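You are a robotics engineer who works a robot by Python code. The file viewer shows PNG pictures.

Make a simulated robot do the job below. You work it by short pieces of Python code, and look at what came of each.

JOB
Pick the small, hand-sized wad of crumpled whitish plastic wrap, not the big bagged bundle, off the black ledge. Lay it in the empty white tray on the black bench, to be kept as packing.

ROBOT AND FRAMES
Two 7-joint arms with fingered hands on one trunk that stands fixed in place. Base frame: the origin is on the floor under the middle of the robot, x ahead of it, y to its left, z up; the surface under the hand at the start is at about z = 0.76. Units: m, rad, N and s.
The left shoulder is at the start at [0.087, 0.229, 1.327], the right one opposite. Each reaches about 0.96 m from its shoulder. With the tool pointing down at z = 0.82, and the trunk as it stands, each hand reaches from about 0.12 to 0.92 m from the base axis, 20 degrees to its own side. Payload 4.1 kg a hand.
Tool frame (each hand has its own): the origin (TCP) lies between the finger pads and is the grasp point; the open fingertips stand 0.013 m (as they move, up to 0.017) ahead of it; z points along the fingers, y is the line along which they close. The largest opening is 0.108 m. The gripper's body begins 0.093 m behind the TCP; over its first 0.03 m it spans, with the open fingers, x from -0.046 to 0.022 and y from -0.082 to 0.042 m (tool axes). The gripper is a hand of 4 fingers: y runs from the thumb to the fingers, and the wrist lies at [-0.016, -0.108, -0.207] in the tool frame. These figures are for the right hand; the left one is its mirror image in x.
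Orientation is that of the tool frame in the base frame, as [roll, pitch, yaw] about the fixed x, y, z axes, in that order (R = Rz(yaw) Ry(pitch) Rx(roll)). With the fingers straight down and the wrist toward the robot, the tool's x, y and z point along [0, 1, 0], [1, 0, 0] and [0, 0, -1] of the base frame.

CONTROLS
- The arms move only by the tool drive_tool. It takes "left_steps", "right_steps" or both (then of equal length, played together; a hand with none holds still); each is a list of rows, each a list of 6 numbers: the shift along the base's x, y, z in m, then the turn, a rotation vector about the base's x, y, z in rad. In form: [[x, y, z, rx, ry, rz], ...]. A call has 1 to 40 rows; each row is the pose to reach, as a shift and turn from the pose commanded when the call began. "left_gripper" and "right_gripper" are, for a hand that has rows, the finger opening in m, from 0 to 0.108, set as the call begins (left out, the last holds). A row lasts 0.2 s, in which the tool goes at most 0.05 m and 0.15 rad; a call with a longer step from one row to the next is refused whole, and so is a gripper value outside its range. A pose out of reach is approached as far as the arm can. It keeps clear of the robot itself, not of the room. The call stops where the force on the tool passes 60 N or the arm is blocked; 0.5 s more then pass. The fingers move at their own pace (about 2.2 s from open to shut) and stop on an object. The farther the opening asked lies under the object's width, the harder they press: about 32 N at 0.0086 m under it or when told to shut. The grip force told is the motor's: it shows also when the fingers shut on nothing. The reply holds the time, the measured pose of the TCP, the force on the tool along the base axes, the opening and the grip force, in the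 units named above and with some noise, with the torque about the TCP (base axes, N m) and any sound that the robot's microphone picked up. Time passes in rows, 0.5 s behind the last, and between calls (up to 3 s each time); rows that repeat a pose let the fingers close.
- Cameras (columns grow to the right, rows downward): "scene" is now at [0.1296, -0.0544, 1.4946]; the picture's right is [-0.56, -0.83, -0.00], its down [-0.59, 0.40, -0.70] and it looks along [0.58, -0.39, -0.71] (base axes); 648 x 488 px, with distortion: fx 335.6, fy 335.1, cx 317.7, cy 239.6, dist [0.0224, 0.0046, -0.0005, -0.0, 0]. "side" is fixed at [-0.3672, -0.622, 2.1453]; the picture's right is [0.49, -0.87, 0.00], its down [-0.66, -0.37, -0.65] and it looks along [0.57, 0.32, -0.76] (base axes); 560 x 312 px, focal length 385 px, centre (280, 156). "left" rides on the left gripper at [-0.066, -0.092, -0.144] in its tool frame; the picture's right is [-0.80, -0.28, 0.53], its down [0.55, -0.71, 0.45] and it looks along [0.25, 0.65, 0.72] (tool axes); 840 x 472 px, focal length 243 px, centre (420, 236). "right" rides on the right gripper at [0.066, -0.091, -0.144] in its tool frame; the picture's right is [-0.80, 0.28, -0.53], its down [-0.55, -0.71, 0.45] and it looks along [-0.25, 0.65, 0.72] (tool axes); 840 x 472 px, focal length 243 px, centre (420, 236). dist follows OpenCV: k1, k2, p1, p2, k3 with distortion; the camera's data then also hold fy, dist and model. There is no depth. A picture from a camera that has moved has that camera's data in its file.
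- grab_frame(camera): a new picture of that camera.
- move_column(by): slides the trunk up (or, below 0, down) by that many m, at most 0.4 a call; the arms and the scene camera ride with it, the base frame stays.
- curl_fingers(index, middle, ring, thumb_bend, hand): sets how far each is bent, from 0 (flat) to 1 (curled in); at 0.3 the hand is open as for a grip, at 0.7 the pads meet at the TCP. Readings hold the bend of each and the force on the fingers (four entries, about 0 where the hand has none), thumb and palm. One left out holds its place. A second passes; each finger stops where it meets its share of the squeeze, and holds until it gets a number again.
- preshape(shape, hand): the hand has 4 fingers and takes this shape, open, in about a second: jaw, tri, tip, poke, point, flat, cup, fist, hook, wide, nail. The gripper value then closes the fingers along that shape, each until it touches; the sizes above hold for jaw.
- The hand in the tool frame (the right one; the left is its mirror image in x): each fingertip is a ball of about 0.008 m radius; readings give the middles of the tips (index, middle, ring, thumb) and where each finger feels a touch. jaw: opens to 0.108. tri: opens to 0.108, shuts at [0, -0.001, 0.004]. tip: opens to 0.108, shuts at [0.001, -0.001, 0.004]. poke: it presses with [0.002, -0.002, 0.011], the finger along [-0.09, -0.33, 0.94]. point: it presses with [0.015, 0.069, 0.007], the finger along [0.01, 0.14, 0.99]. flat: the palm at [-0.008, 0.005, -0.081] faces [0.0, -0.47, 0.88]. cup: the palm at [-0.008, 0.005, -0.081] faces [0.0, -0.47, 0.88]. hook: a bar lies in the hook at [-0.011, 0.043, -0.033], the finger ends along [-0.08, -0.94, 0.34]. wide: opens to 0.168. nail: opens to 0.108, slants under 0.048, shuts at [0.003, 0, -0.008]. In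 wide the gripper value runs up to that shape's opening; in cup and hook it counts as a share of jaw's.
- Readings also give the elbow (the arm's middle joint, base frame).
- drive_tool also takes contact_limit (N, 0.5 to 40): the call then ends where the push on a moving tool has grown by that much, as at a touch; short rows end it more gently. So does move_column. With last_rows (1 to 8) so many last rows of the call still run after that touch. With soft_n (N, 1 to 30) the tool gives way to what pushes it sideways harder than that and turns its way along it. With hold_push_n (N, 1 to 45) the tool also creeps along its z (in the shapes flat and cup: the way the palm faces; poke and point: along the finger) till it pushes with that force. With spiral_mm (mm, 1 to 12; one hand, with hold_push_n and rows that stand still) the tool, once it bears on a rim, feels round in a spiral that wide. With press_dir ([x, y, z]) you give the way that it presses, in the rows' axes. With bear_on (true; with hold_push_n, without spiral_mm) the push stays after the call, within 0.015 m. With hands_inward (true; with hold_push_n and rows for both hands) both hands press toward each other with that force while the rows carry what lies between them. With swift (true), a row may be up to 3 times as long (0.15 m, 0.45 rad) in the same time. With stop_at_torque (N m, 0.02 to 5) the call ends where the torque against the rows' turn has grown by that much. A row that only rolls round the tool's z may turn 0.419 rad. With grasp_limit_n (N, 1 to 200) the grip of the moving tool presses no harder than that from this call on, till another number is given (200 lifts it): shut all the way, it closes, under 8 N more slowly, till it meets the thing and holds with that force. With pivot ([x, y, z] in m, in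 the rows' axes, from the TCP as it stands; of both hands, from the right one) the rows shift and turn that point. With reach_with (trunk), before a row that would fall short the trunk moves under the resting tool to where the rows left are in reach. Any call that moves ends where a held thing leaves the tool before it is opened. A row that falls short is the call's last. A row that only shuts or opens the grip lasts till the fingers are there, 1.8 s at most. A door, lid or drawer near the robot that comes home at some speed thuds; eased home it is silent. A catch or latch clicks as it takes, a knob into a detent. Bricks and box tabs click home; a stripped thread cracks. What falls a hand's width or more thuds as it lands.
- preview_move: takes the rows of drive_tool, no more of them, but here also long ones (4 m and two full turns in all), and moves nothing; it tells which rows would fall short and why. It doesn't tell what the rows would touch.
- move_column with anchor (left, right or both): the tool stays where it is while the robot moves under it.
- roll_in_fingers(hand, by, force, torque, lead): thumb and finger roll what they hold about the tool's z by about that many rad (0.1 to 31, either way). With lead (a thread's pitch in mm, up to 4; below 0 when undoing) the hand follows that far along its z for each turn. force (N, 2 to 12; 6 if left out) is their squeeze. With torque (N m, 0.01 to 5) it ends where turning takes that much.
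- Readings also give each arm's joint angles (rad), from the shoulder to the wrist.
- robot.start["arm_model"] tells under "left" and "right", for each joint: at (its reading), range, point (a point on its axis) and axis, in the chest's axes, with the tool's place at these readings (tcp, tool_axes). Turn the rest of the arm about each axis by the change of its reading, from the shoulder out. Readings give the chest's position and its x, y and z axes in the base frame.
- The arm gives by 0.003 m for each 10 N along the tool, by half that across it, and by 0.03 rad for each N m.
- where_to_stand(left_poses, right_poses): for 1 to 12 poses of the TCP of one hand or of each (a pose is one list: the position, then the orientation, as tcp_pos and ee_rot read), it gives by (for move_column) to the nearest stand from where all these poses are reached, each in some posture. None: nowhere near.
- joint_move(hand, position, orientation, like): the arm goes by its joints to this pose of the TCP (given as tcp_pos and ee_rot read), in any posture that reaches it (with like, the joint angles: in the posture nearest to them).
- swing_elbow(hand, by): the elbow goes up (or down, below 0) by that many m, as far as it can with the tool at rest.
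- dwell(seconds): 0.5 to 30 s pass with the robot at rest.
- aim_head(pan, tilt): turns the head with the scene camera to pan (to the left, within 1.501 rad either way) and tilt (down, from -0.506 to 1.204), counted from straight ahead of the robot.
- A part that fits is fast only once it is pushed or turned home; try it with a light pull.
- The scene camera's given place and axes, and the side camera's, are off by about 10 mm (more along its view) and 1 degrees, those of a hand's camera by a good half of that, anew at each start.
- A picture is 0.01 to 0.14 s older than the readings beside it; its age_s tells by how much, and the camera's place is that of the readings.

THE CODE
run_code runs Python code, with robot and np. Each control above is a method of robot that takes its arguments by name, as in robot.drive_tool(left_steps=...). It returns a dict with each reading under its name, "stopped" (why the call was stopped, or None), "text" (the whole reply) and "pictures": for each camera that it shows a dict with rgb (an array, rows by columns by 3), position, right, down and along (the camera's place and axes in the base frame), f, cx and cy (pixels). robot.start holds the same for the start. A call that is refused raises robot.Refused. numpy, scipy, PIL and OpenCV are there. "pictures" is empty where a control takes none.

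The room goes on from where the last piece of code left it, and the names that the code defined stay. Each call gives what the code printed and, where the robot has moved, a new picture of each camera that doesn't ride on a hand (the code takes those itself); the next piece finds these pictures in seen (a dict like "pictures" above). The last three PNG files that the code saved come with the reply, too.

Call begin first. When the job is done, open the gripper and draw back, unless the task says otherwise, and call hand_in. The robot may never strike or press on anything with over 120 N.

Request:
begin()

```text
The code runs in /workdir/runs/start0.
time_s: 0.0
left_tcp_pos: [0.3366, -0.0358, 1.4417]
left_ee_rot: [-3.14, 0.001, 1.57]
left_ft_force: [-0.6, -0.4, 0.4]
left_torque: [0.03, 0.0, -0.01]
left_opening: 0.1075
left_gripper_force: 0.0
left_shape: jaw
left_bend: [0.3, 0.3, 0.3, 0.3]
left_finger forces: [0.1, 0.0, 0.0, 0.0, 0.1, 0.0]
left_fingertips: [[-0.0094, 0.0609, 0.0039], [0.0103, 0.0613, 0.0042], [0.0286, 0.0621, 0.0001], [0.0071, -0.0611, 0.002]]
left_joint angles: [2.236, 0.707, -0.925, 1.852, -1.354, 1.95, -1.442]
left_elbow: [0.3613, 0.2827, 1.5927]
right_tcp_pos: [0.4891, -0.505, 1.3878]
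right_ee_rot: [-3.14, -0.001, 1.57]
right_ft_force: [-0.3, -0.1, 0.4]
right_torque: [-0.02, 0.04, 0.0]
right_opening: 0.1077
right_gripper_force: 0.0
right_shape: jaw
right_bend: [0.3, 0.3, 0.3, 0.3]
right_finger forces: [0.0, 0.1, 0.0, 0.2, 0.0, 0.1]
right_fingertips: [[0.0085, 0.0608, 0.0045], [-0.0101, 0.0624, 0.0039], [-0.0277, 0.0614, 0.0002], [-0.0073, -0.0613, 0.0015]]
right_joint angles: [0.679, 2.11, -0.234, 1.972, 1.951, -1.203, 0.456]
right_elbow: [0.0588, -0.5689, 1.4892]
trunk travel left (down, up): [-0.8, 0.14]
chest position: [0.0032, -0.0031, 1.2928]
chest axes: [[1.0, -0.0002, -0.0026], [0.0002, 1.0, 0.002], [0.0026, -0.002, 1.0]]
head pan, tilt: [-0.597, 0.792]
at 0 s; pictures: scene, side
```

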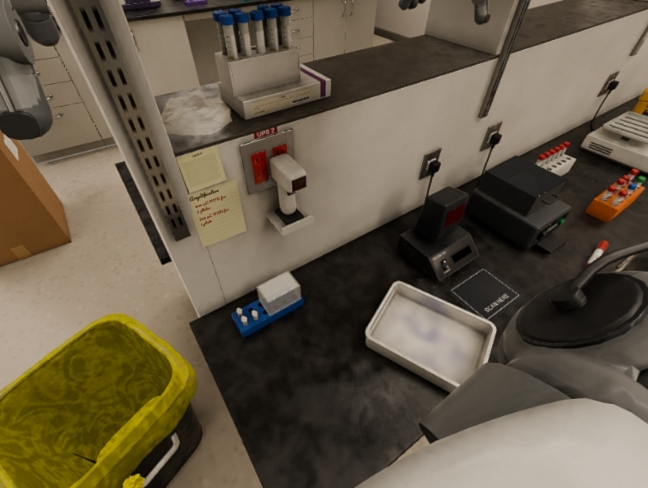

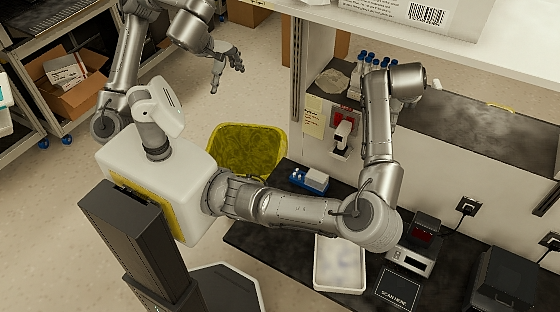

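```python
from PIL import Image
import json
print(robot.start.keys())
for k,v in robot.start['pictures'].items():
    print(k,{a:b for a,b in v.items() if a!='rgb'})
print(robot.start['arm_model'])
def save(p,name,box=None,s=2):
    im=Image.fromarray(p['rgb'])
    if box: im=im.crop(box)
    im=im.resize((int(im.width*s),int(im.height*s)),Image.LANCZOS); im.save(name)
save(robot.start['pictures']['scene'],'a.png',s=2)
r=robot.grab_frame(camera='right'); save(r['pictures']['right'],'b.png',s=1.5)
r2=robot.grab_frame(camera='left'); save(r2['pictures']['left'],'c.png',s=1.5)
print(r['text'])
```

```text
dict_keys(['stopped', 'text', 'time_s', 'left_tcp_pos', 'left_ee_rot', 'left_ft_force', 'left_torque', 'left_opening', 'left_gripper_force', 'left_shape', 'left_bend', 'left_finger forces', 'left_fingertips', 'left_joint angles', 'left_elbow', 'right_tcp_pos', 'right_ee_rot', 'right_ft_force', 'right_torque', 'right_opening', 'right_gripper_force', 'right_shape', 'right_bend', 'right_finger forces', 'right_fingertips', 'right_joint angles', 'right_elbow', 'trunk travel left (down, up)', 'chest position', 'chest axes', 'head pan, tilt', 'pictures', 'arm_model'])
scene {'position': array([ 0.1296, -0.0544,  1.4946]), 'right': array([-5.619e-01, -8.272e-01, -2.000e-04]), 'down': array([-0.5912,  0.4018, -0.6993]), 'along': array([ 0.5786, -0.3929, -0.7148]), 'f': 335.6, 'cx': 317.7, 'cy': 239.6, 'fy': 335.1, 'dist': array([ 0.0224,  0.0046, -0.0005, -0.    ,  0.    ]), 'model': 'radial', 'age_s': 0.015}
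right {'position': array([ 0.3974, -0.4387,  1.5326]), 'right': array([ 0.2836, -0.798 ,  0.5317]), 'down': array([-0.7063, -0.5489, -0.4471]), 'along': array([ 0.6486, -0.2487, -0.7193]), 'f': 242.9, 'cx': 420.0, 'cy': 236.0, 'age_s': 0.044}
left {'position': array([ 0.2463, -0.1009,  1.5875]), 'right': array([-0.2838, -0.7978, -0.532 ]), 'down': array([-0.7054,  0.5495, -0.4477]), 'along': array([ 0.6495,  0.2482, -0.7188]), 'f': 242.9, 'cx': 420.0, 'cy': 236.0, 'age_s': 0.035}
side {'position': array([-0.3672, -0.622 ,  2.1453]), 'right': array([ 0.4925, -0.8703,  0.    ]), 'down': array([-0.6603, -0.3736, -0.6514]), 'along': array([ 0.567 ,  0.3208, -0.7587]), 'f': 384.7, 'cx': 280.0, 'cy': 156.0, 'age_s': 0.019}
{'left': {'at': [2.23559, 0.70633, -0.9245, 1.8511, -1.35472, 1.94918, -1.44147], 'range': [[-1.15192, 2.96706], [-0.40143, 2.56563], [-2.56563, 2.56563], [0.03491, 2.51327], [-2.86234, 2.86234], [-2.00713, 2.00713], [-3.00197, 3.00197]], 'point': [[0.0667, 0.1682, 0.0001], [0.0837, 0.2315, 0.0337], [0.1665, 0.2557, 0.1094], [0.3559, 0.2841, 0.2996], [0.343, 0.1854, 0.347], [0.2199, -0.013, 0.3583], [0.2532, -0.0131, 0.3145]], 'axis': [[0.0008, -0.9559, -0.2936], [-0.6188, -0.2311, 0.7508], [-0.7213, -0.2114, -0.6596], [0.6814, -0.3875, -0.6209], [0.319, 0.9208, -0.2246], [0.7895, -0.1271, 0.6004], [-0.6051, 0.0026, 0.7962]], 'slides': [False, False, False, False, False, False, False], 'tcp': [0.329, -0.0299, 0.1518], 'tool_axes': [[0.0, 1.0, -0.0032], [1.0, 0.0, 0.0041], [0.0041, -0.0032, -1.0]]}, 'right': {'at': [0.67911, 2.11098, -0.23405, 1.97187, 1.95128, -1.20201, 0.45588], 'range': [[-1.15192, 2.96706], [-0.40143, 2.56563], [-2.56563, 2.56563], [0.03491, 2.51327], [-2.86234, 2.86234], [-2.00713, 2.00713], [-3.00197, 3.00197]], 'point': [[0.0667, -0.1631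, 0.0008], [0.0803, -0.2353, 0.0056], [0.063, -0.3355, 0.059], [0.051, -0.5669, 0.1974], [0.1511, -0.5478, 0.2393], [0.3726, -0.5139, 0.3059], [0.4059, -0.514, 0.2621]], 'axis': [[-0.0008, -0.9548, 0.2974], [-0.7766, -0.1868, -0.6017], [-0.1506, -0.8723, 0.4651], [-0.415, 0.4828, 0.7712], [0.8849, 0.4114, 0.2186], [0.3507, -0.8971, 0.2688], [0.6051, -0.0021, -0.7962]], 'slides': [False, False, False, False, False, False, False], 'tcp': [0.4817, -0.4982, 0.0994], 'tool_axes': [[-0.0002, 1.0, -0.0027], [1.0, 0.0002, 0.0041], [0.0041, -0.0027, -1.0]]}}
taken
at 0 s; pictures: a.png, b.png, c.png
```

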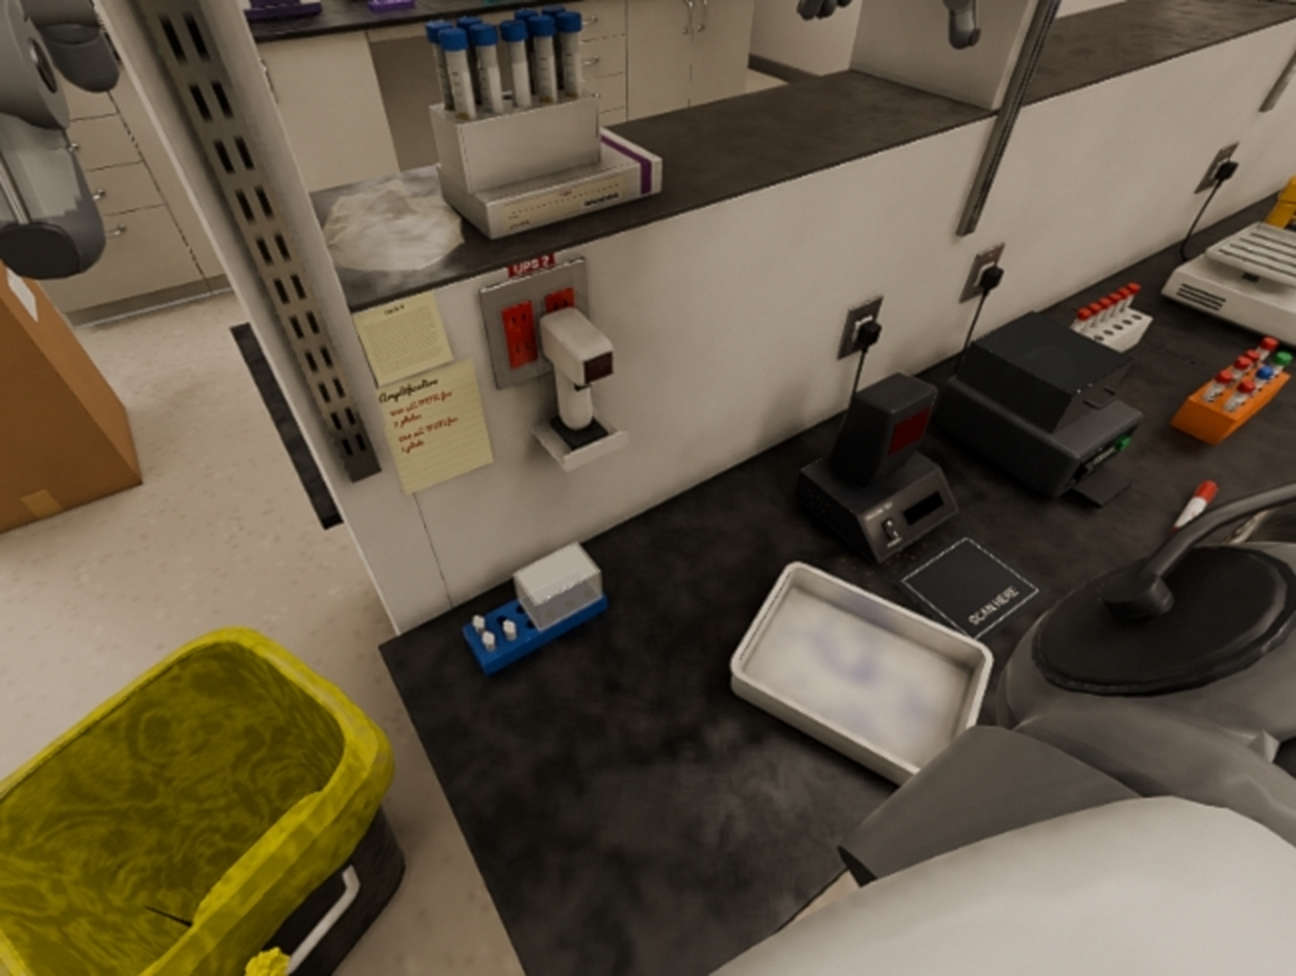

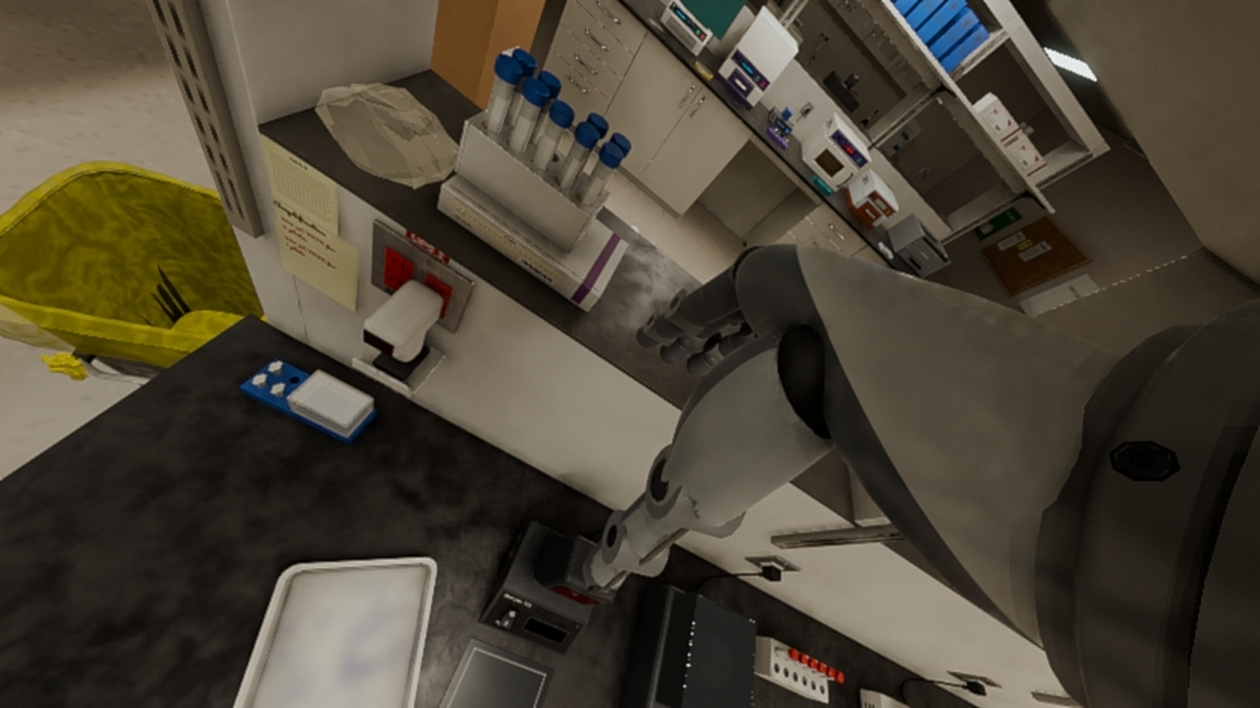

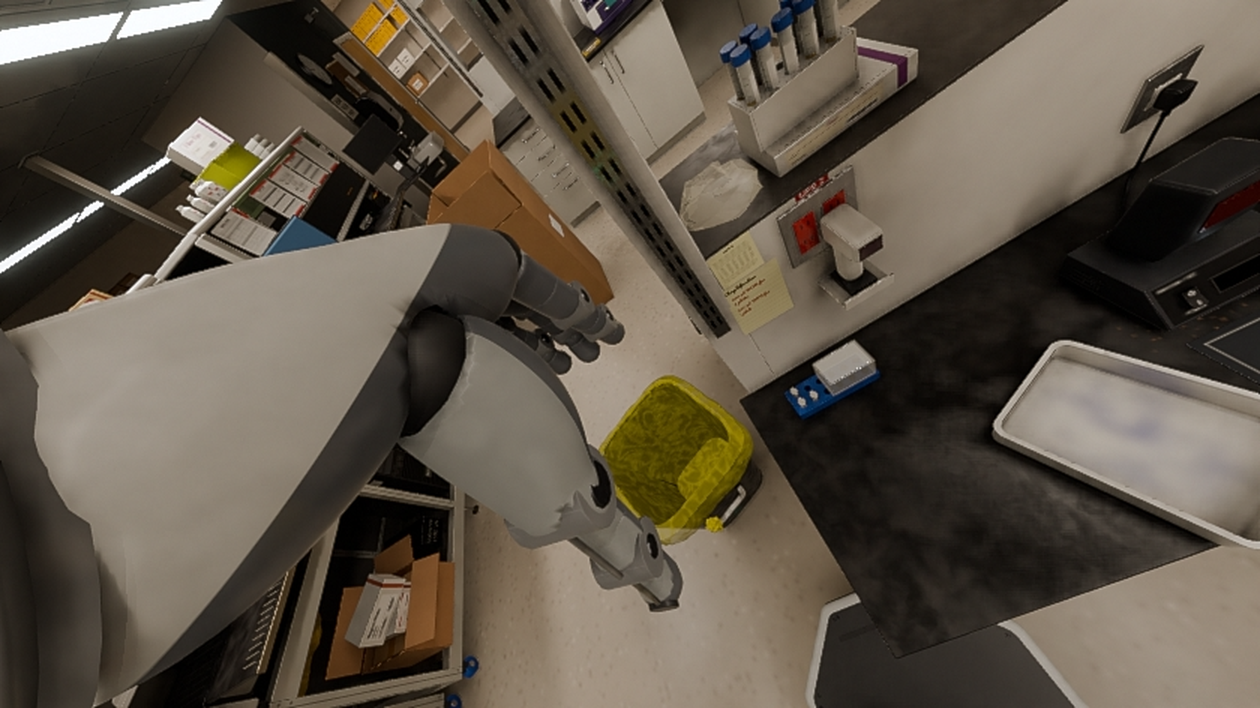

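```python
import cv2
S0=robot.start['pictures']['scene']; R0=r['pictures']['right']; L0=r2['pictures']['left']; D0=robot.start['pictures']['side']
def ray(p,u,v):
    if 'dist' in p:
        K=np.array([[p['f'],0,p['cx']],[0,p['fy'],p['cy']],[0,0,1]])
        x,y=cv2.undistortPoints(np.array([[[u,v]]],float),K,np.array(p['dist'],float))[0,0]
    else:
        x,y=(u-p['cx'])/p['f'],(v-p['cy'])/p['f']
    d=np.array(p['along'])+x*np.array(p['right'])+y*np.array(p['down'])
    return np.array(p['position']),d/np.linalg.norm(d)
def proj(p,X):
    d=np.array(X)-p['position']; z=d@p['along']; x=d@p['right']/z; y=d@p['down']/z
    if 'dist' in p:
        r2_=x*x+y*y; k=1+p['dist'][0]*r2_+p['dist'][1]*r2_**2
        return np.array([p['cx']+p['f']*x*k,p['cy']+p['fy']*y*k])
    return np.array([p['cx']+p['f']*x,p['cy']+p['f']*y])
def tri(*obs):
    A=np.zeros((3,3));b=np.zeros(3);rs=[]
    for p,u,v in obs:
        o,d=ray(p,u,v);M=np.eye(3)-np.outer(d,d);A+=M;b+=M@o;rs.append((o,M))
    X=np.linalg.solve(A,b)
    return X.round(4),[round(float(np.linalg.norm(M@(X-o))),4) for o,M in rs]
def onz(p,u,v,z):
    o,d=ray(p,u,v);return (o+d*(z-o[2])/d[2]).round(4)
print('bench corner',tri((S0,379/2,647/2),(R0,250/1.5,314/1.5),(L0,741/1.5,400/1.5)))
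print('box front left bottom',tri((S0,492/2,239/2),(R0,439/1.5,209/1.5),(L0,779/1.5,177/1.5)))
print('box front right bottom',tri((S0,661/2,192/2),(R0,587/1.5,310/1.5),(L0,916/1.5,78/1.5)))
print('ledge front left',tri((S0,352/2,310/2),(R0,259/1.5,126/1.5),(L0,706/1.5,259/1.5)))
print('wad',tri((S0,392/2,225/2),(R0,385/1.5,133/1.5),(L0,720/1.5,193/1.5)))
print('tray far right',tri((S0,795/2,564/2),(R0,434/1.5,560/1.5),(L0,1060/1.5,342/1.5)))
print('tray far left',tri((S0,732/2,664/2),(R0,284/1.5,568/1.5),(L0,995/1.5,426/1.5)))
save(S0,'a.png',(130,0,350,170),5)
save(R0,'b.png',(140,0,440,220),4)
save(D0,'c.png',(200,0,560,200),3.5)
```

```text
bench corner (array([ 0.6659, -0.0348,  0.7594]), [0.0028, 0.0036, 0.0008])
box front left bottom (array([ 0.7118, -0.2839,  1.2013]), [0.0042, 0.0018, 0.0035])
box front right bottom (array([ 0.7113, -0.4813,  1.2007]), [0.0049, 0.0048, 0.0037])
ledge front left (array([ 0.6665, -0.1342,  1.1988]), [0.0046, 0.0036, 0.0012])
wad (array([ 0.7346, -0.2039,  1.2261]), [0.0036, 0.0012, 0.004])
tray far right (array([ 0.4483, -0.516 ,  0.806 ]), [0.0011, 0.0055, 0.0045])
tray far left (array([ 0.3776, -0.3512,  0.8242]), [0.0004, 0.0032, 0.0032])
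at 0 s; pictures: a.png, b.png, c.png
```

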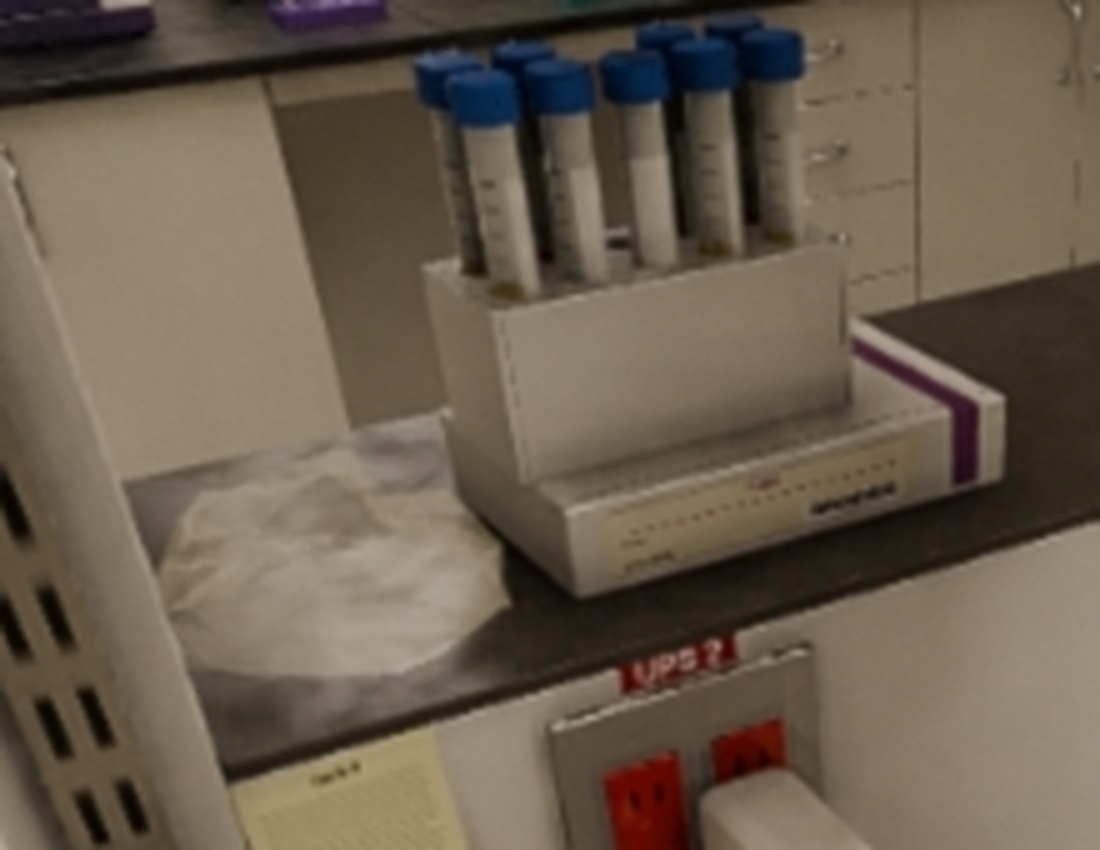

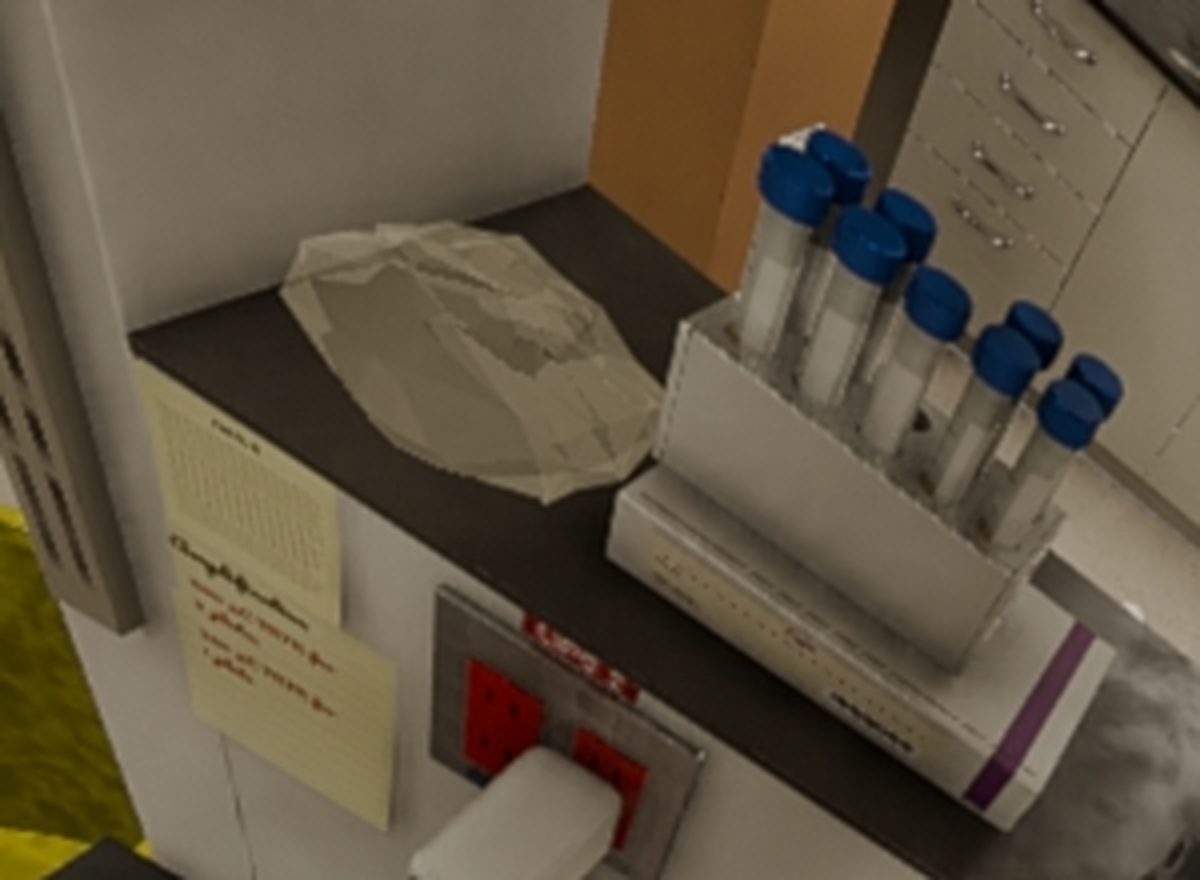

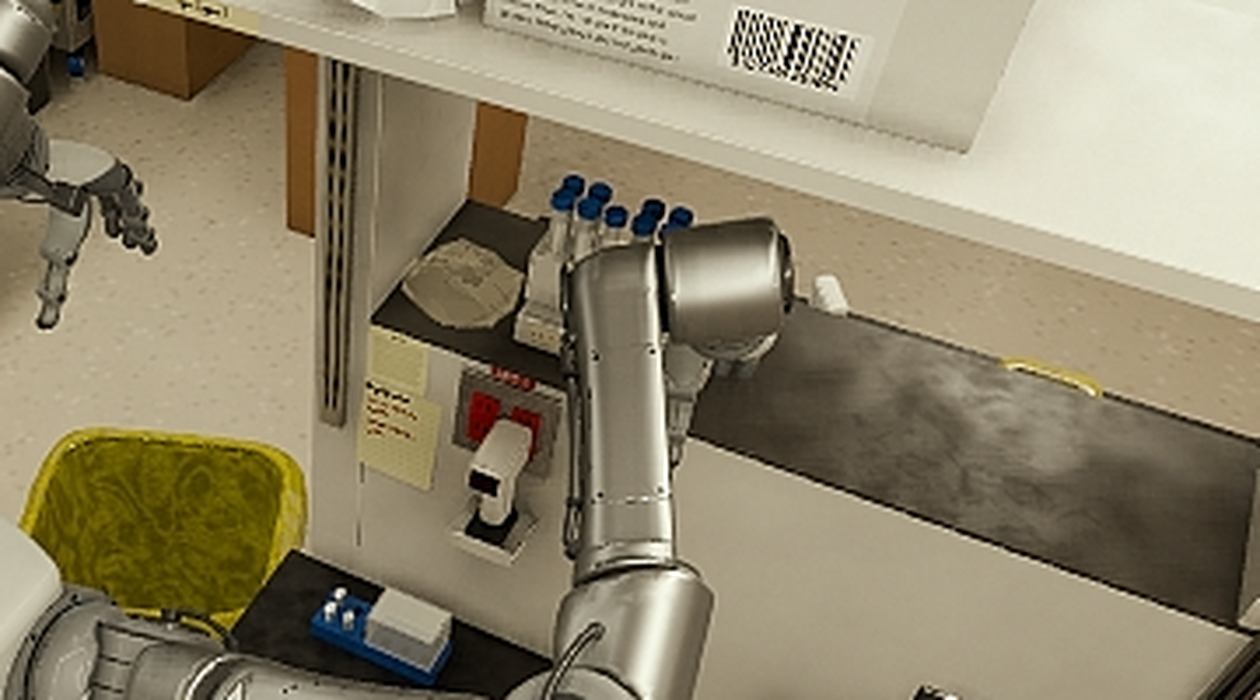

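```python
def shot(cam):
    return robot.grab_frame(camera=cam)['pictures'][cam]
robot.aim_head(pan=-0.25,tilt=0.1); S1=shot('scene'); save(S1,'a.png',s=2)
robot.aim_head(pan=-1.1,tilt=0.3); S2=shot('scene'); save(S2,'b.png',s=2)
robot.aim_head(pan=-0.25,tilt=0.45); S3=shot('scene'); save(S3,'c.png',s=2)
```

```text
at 5 s; pictures: scene, side, a.png, b.png, c.png
```

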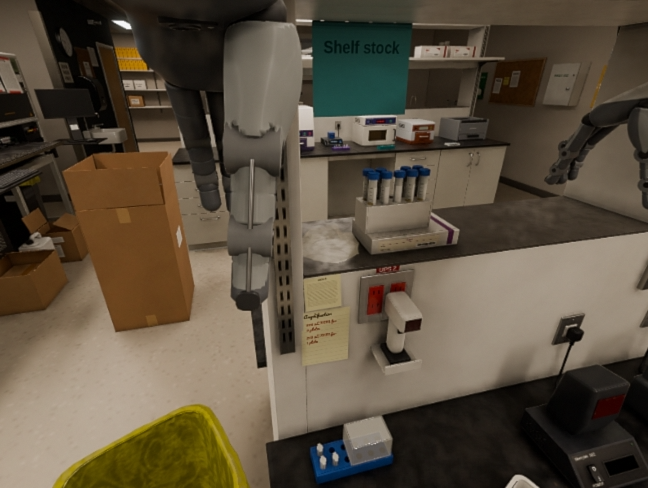

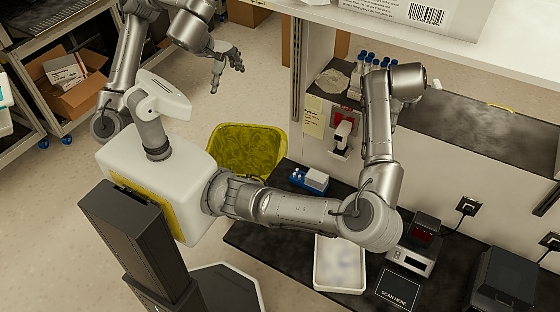

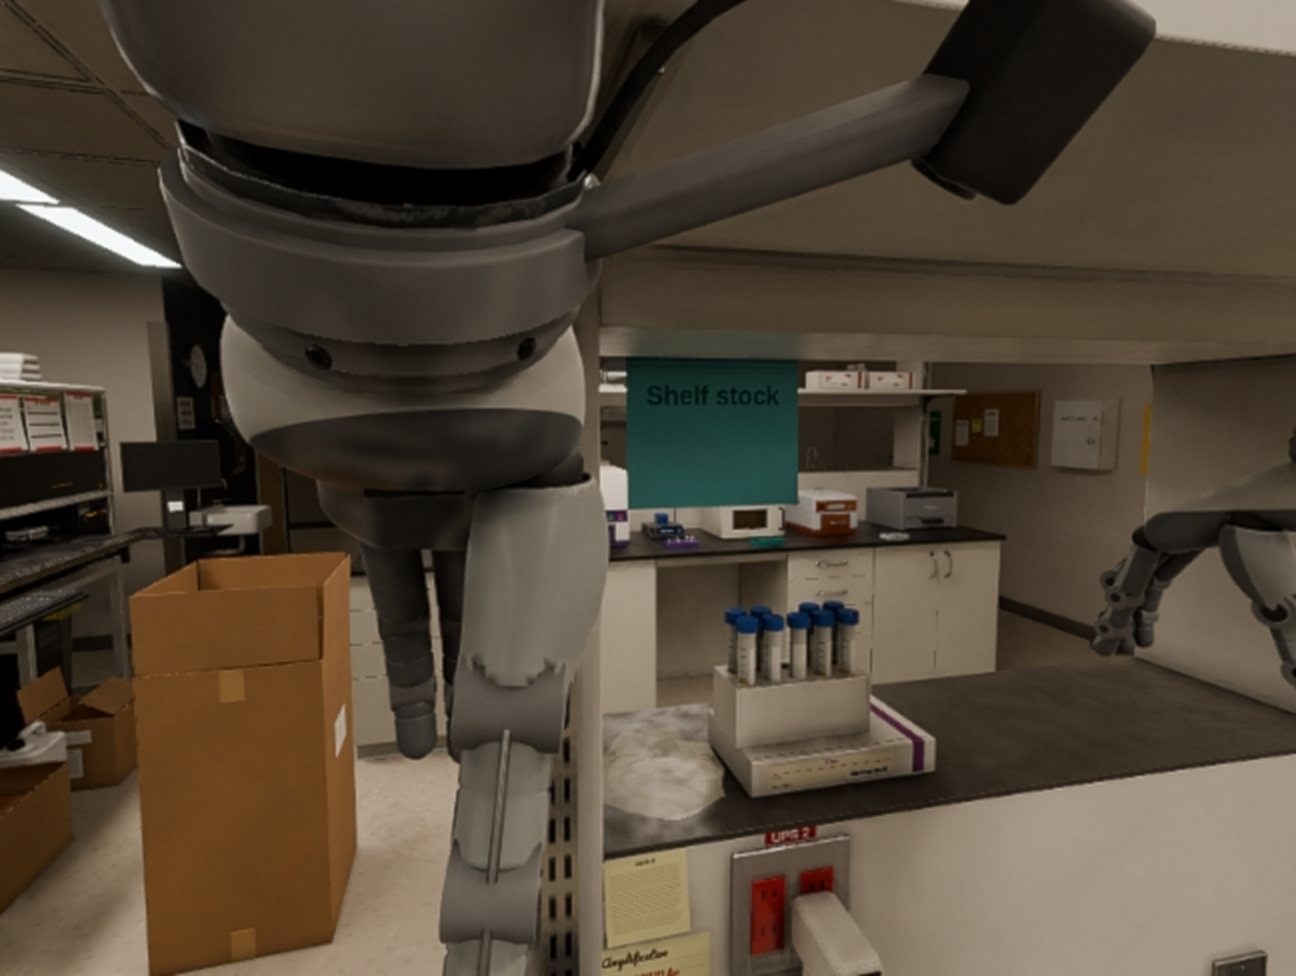

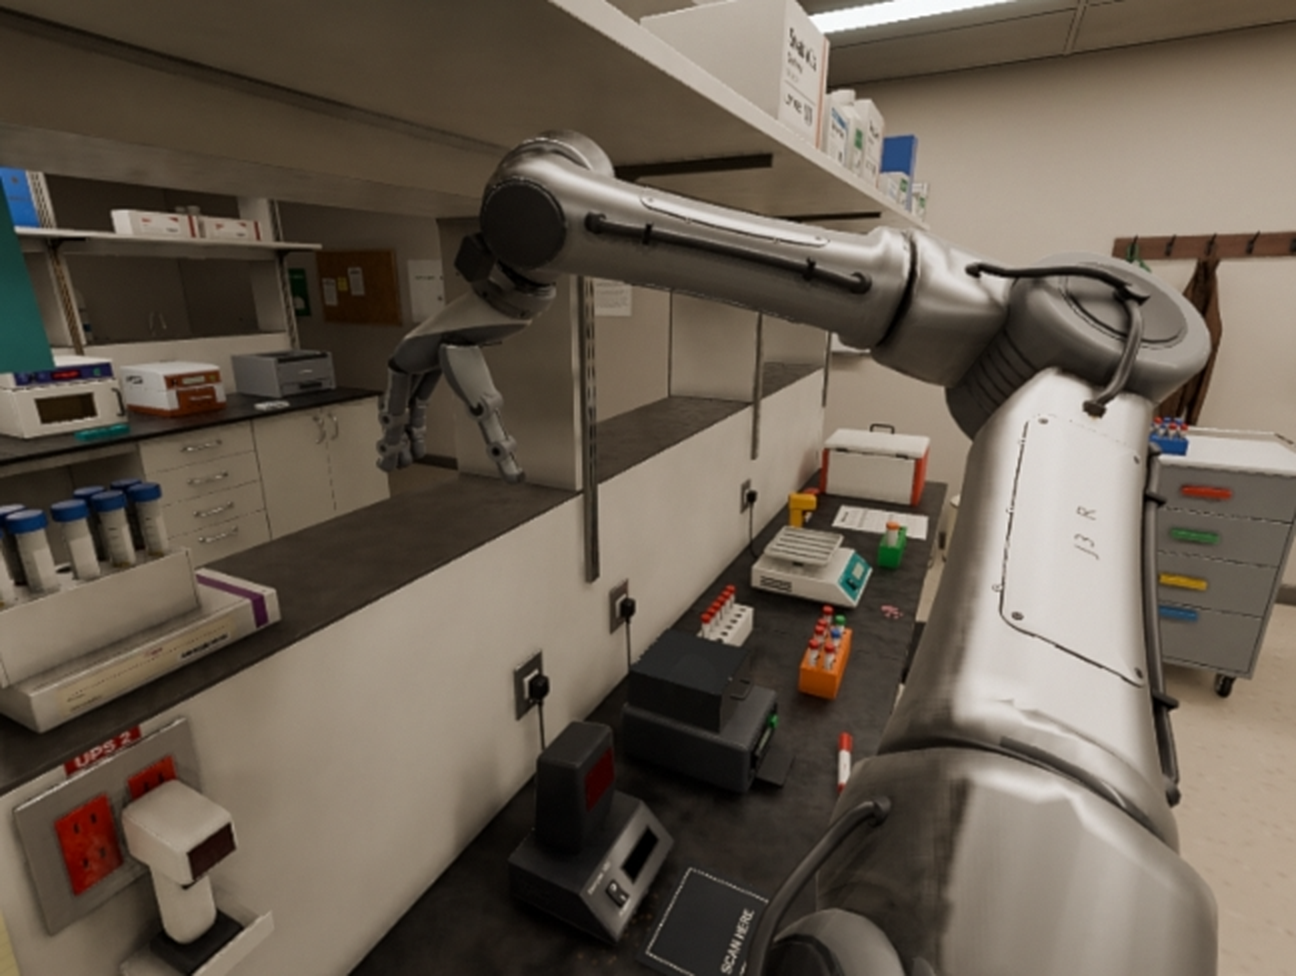

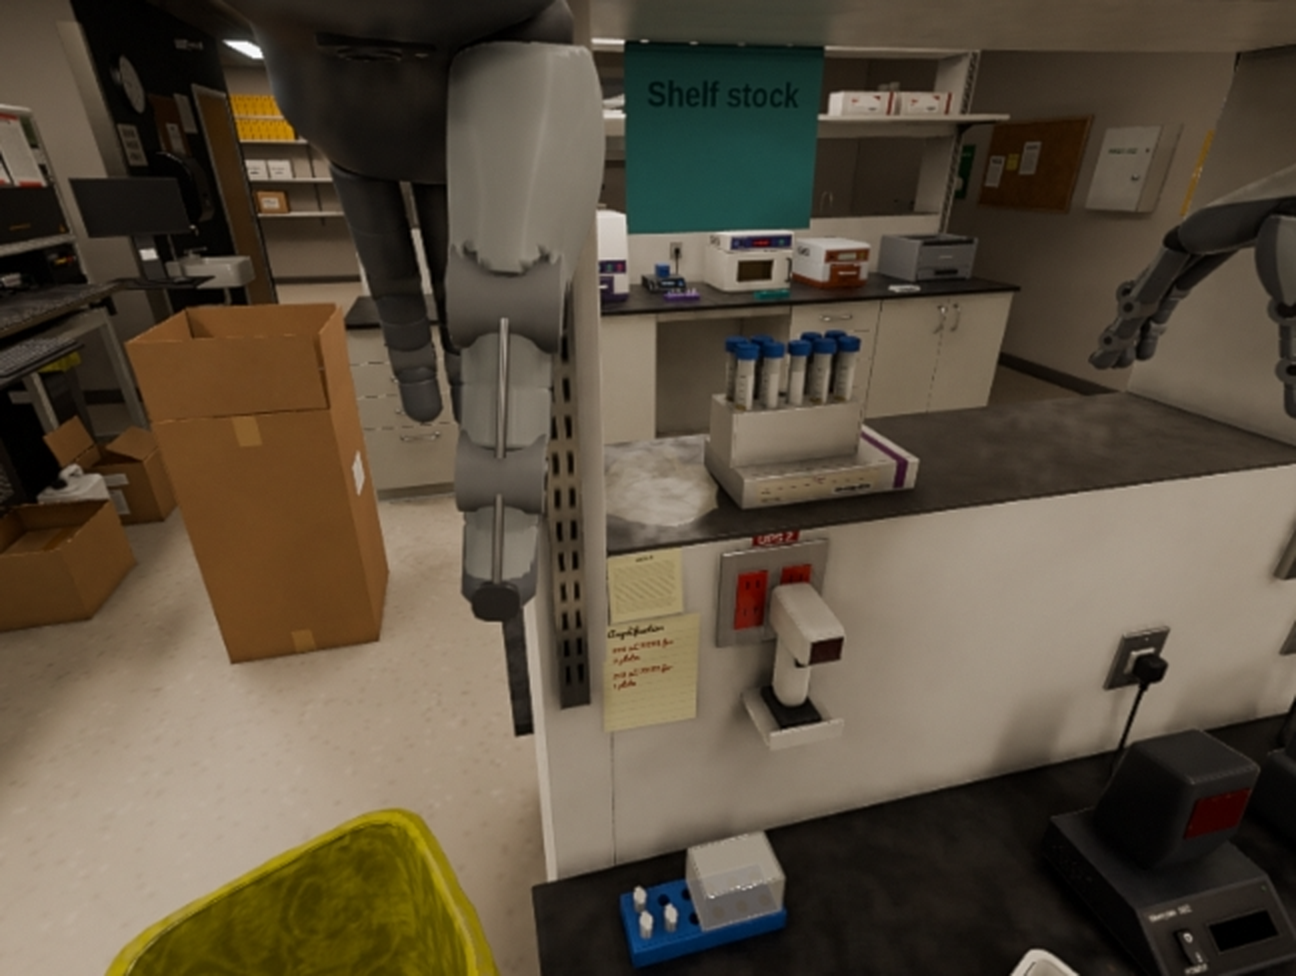

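```python
def onx(p,u,v,x):
    o,d=ray(p,u,v);return (o+d*(x-o[0])/d[0]).round(4)
def ony(p,u,v,y):
    o,d=ray(p,u,v);return (o+d*(y-o[1])/d[1]).round(4)
print(S1['position'],S2['position'],S3['position'])
print('ledge back left',onz(R0,140+588/4,184/4,1.2), 'front left',onz(R0,140+130/4,335/4,1.2))
print('beam front low',onx(S1,700/2,329/2,0.666),onx(S1,1100/2,338/2,0.666),'back',onx(S1,700/2,359/2,0.88))
print('beam top',onx(S1,700/2,250/2,0.666))
print('sign',onx(S1,628/2,508/2,0.88),onx(S1,797/2,503/2,0.88))
# shelf front edge
for z in (1.6,1.62,1.65,1.68):
    print(z,onz(S1,1200/2,45/2,z),onz(S2,600/2,25/2,z),onz(S2,900/2,215/2,z),onz(D0,200+600/3.5,112/3.5,z))
print('tube cap FL',tri((S0,130+485/5,85/5),(R0,140+797/4,172/4),(L0,741/1.5,53/1.5)))
print('rack top FL',tri((S0,130+500/5,310/5),(R0,140+682/4,322/4)))
print('rack bottom FL',tri((S0,130+525/5,482/5),(R0,140+655/4,455/4)))
print('rack top BL',onz(S0,130+424/5,265/5,1.295))
print('wad outline on z=1.21')
for u,v in [(280,290),(300,240),(375,225),(450,222),(520,235),(600,305),(665,390),(620,480),(548,503),(440,467),(380,430)]:
    print((u,v),onz(R0,140+u/4,v/4,1.205),onz(R0,140+u/4,v/4,1.23))
print('scene')
for u,v in [(160,580),(195,497),(330,452),(460,495),(500,545),(510,605),(410,675),(300,675),(200,655)]:
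    print((u,v),onz(S0,130+u/5,v/5,1.205),onz(S0,130+u/5,v/5,1.23))
```

```text
[ 0.1577 -0.0296  1.5663] [ 0.1031 -0.099   1.5447] [ 0.1561 -0.0291  1.5286]
ledge back left [ 0.9239 -0.1278  1.2   ] front left [ 0.6695 -0.1306  1.2   ]
beam front low [ 0.666  -0.212   1.6292] [ 0.666  -0.5994  1.6301] back [ 0.88   -0.2891  1.6226]
beam top [ 0.666  -0.2113  1.6892]
sign [ 0.88   -0.2055  1.4566] [ 0.88   -0.4131  1.4548]
1.6 [ 0.211  -0.0978  1.6   ] [ 0.1963 -0.2622  1.6   ] [ 0.2066 -0.9353  1.6   ] [ 0.5241 -0.3891  1.6   ]
1.62 [ 0.2427 -0.1383  1.62  ] [ 0.23   -0.3212  1.62  ] [ 0.244  -1.2377  1.62  ] [ 0.4914 -0.3976  1.62  ]
1.65 [ 0.2901 -0.1991  1.65  ] [ 0.2805 -0.4098  1.65  ] [ 0.3001 -1.6914  1.65  ] [ 0.4423 -0.4104  1.65  ]
1.68 [ 0.3376 -0.2598  1.68  ] [ 0.331  -0.4983  1.68  ] [ 0.3562 -2.1451  1.68  ] [ 0.3933 -0.4233  1.68  ]
tube cap FL (array([ 0.751 , -0.2968,  1.3584]), [0.0064, 0.0032, 0.0043])
rack top FL (array([ 0.7332, -0.2797,  1.2958]), [0.004, 0.004])
rack bottom FL (array([ 0.7371, -0.2791,  1.2356]), [0.0034, 0.0034])
rack top BL [ 0.781  -0.2745  1.295 ]
wad outline on z=1.21
(280, 290) [ 0.7253 -0.1362  1.205 ] [ 0.7003 -0.1593  1.23  ]
(300, 240) [ 0.7549 -0.1195  1.205 ] [ 0.7276 -0.1438  1.23  ]
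(375, 225) [ 0.7899 -0.1221  1.205 ] [ 0.7599 -0.1463  1.23  ]
(450, 222) [ 0.8224 -0.1303  1.205 ] [ 0.79   -0.1539  1.23  ]
(520, 235) [ 0.8465 -0.146   1.205 ] [ 0.8122 -0.1683  1.23  ]
(600, 305) [ 0.8411 -0.1898  1.205 ] [ 0.8072 -0.2088  1.23  ]
(665, 390) [ 0.8192 -0.2376  1.205 ] [ 0.787  -0.2529  1.23  ]
(620, 480) [ 0.7505 -0.2604  1.205 ] [ 0.7235 -0.274   1.23  ]
(548, 503) [ 0.7143 -0.253   1.205 ] [ 0.6901 -0.2671  1.23  ]
(440, 467) [ 0.6968 -0.2211  1.205 ] [ 0.674  -0.2377  1.23  ]
(380, 430) [ 0.6949 -0.199   1.205 ] [ 0.6722 -0.2173  1.23  ]
scene
(160, 580) [ 0.7939 -0.1549  1.205 ] [ 0.7366 -0.1462  1.23  ]
(195, 497) [ 0.859  -0.1881  1.205 ] [ 0.7961 -0.1766  1.23  ]
(330, 452) [ 0.8726 -0.2489  1.205 ] [ 0.8085 -0.2321  1.23  ]
(460, 495) [ 0.803  -0.2774  1.205 ] [ 0.7448 -0.2582  1.23  ]
(500, 545) [ 0.752  -0.2721  1.205 ] [ 0.6983 -0.2533  1.23  ]
(510, 605) [ 0.7043 -0.2548  1.205 ] [ 0.6546 -0.2375  1.23  ]
(410, 675) [ 0.6757 -0.2048  1.205 ] [ 0.6286 -0.1918  1.23  ]
(300, 675) [ 0.6965 -0.1734  1.205 ] [ 0.6476 -0.1632  1.23  ]
(200, 655) [ 0.7292 -0.1494  1.205 ] [ 0.6775 -0.1412  1.23  ]
at 5 s; pictures: none, as the robot has not moved
```

```python
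from scipy.spatial.transform import Rotation as Rot
last=robot.dwell(seconds=0.5)
def pose(h,rd=None):
    rd=rd or last
    return np.array(rd[h+'_tcp_pos']),Rot.from_euler('xyz',rd[h+'_ee_rot'])
Rdown=Rot.from_matrix(np.array([[0,1,0],[1,0,0],[0,0,-1]]).T)
def ori(yaw=0,pitch=0,roll=0):
    # pitch>0: fingers point forward ; yaw>0: ccw from above
    return Rot.from_euler('z',yaw,degrees=True)*Rot.from_euler('y',-pitch,degrees=True)*Rot.from_euler('x',roll,degrees=True)*Rdown
def rows(h,P,R=None,step=0.025,astep=0.08,n=None):
    p0,R0_=pose(h)
    d=np.array(P)-p0; rv=np.zeros(3) if R is None else (R*R0_.inv()).as_rotvec()
    n=n or max(1,int(np.ceil(max(np.linalg.norm(d)/step,np.linalg.norm(rv)/astep))))
    return [list(map(float,np.r_[d,rv]*(i+1)/n)) for i in range(n)]
def show(rd,h='right'):
    print('stopped',rd['stopped'],'t',rd['time_s'])
    for k in ['tcp_pos','ee_rot','ft_force','torque','opening','gripper_force','finger forces','elbow','joint angles']:
        print('  ',k,rd.get(h+'_'+k))
    print('   chest',rd.get('chest position'))
def go(h,P,R=None,step=0.025,astep=0.08,grip=None,quiet=False,**kw):
    global last
    a={h+'_steps':rows(h,P,R,step,astep)}
    if grip is not None: a[h+'_gripper']=grip
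    last=robot.drive_tool(**a,**kw)
    if not quiet: show(last,h)
    return last
def prev(h,P,R=None):
    print(robot.preview_move(**{h+'_steps':rows(h,P,R)})['text'])
prev('left',[0.36,0.22,1.30])
prev('right',[0.53,-0.28,1.32],ori(15,15))
```

```text
every row is in reach
left fingertips at the last pose, as now bent (base frame): [[0.419, 0.213, 1.298], [0.419, 0.232, 1.298], [0.42, 0.25, 1.302], [0.297, 0.229, 1.3]]
every row is in reach
right fingertips at the last pose, as now bent (base frame): [[0.583, -0.253, 1.333], [0.589, -0.271, 1.333], [0.593, -0.289, 1.337], [0.473, -0.299, 1.303]]
at 5 s; pictures: scene, side
```

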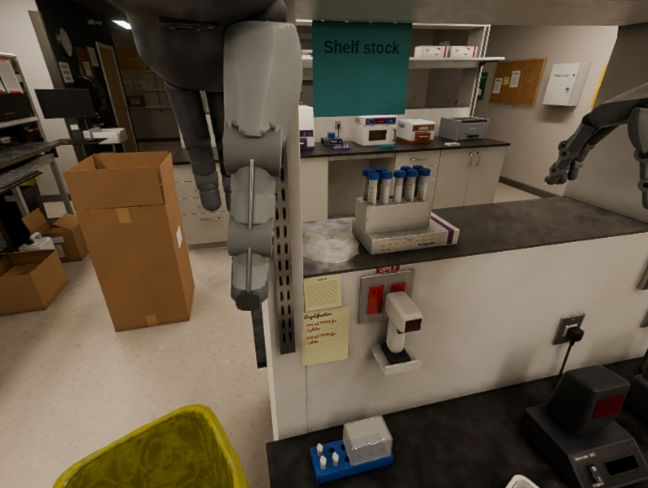

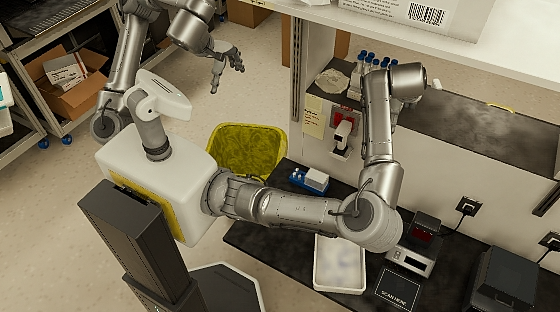

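```python
go('left',[0.36,0.22,1.30])
go('right',[0.49,-0.48,1.33])
go('right',[0.53,-0.28,1.32],ori(15,15))
R1=shot('right'); save(R1,'a.png',s=1.5)
S4=shot('scene'); save(S4,'b.png',s=2)
```

```text
stopped None t 8.7
   tcp_pos [0.3576, 0.2226, 1.3027]
   ee_rot [-3.14, -0.001, 1.57]
   ft_force [-0.5, 0.7, 0.1]
   torque [-0.01, 0.03, -0.02]
   opening 0.1075
   gripper_force 0.1
   finger forces [0.1, 0.1, 0.0, 0.0, 0.1, 0.0]
   elbow [0.203, 0.5652, 1.4713]
   joint angles [1.813, 1.621, -0.958, 2.44, -1.375, 1.564, -1.852]
   chest [0.0023, -0.0006, 1.2939]
stopped None t 10.3
   tcp_pos [0.489, -0.4795, 1.3311]
   ee_rot [-3.14, -0.001, 1.57]
   ft_force [-0.5, -0.6, -0.5]
   torque [0.01, -0.02, -0.02]
   opening 0.1077
   gripper_force 0.1
   finger forces [0.0, 0.0, 0.0, 0.0, 0.0, 0.0]
   elbow [0.0433, -0.5646, 1.4975]
   joint angles [0.679, 2.164, -0.387, 2.138, 1.883, -1.002, 0.553]
   chest [0.0026, -0.0007, 1.2939]
stopped None t 13.1
   tcp_pos [0.5325, -0.2805, 1.3197]
   ee_rot [2.882, -0.003, 1.834]
   ft_force [-0.2, -0.4, 0.0]
   torque [0.0, -0.02, 0.02]
   opening 0.1077
   gripper_force 0.1
   finger forces [0.1, 0.0, 0.0, 0.0, 0.0, 0.0]
   elbow [0.2069, -0.5961, 1.3535]
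   joint angles [0.888, 1.557, -0.298, 2.463, 1.325, -1.281, 0.977]
   chest [0.0041, -0.0015, 1.2945]
at 13 s; pictures: scene, side, a.png, b.png
```

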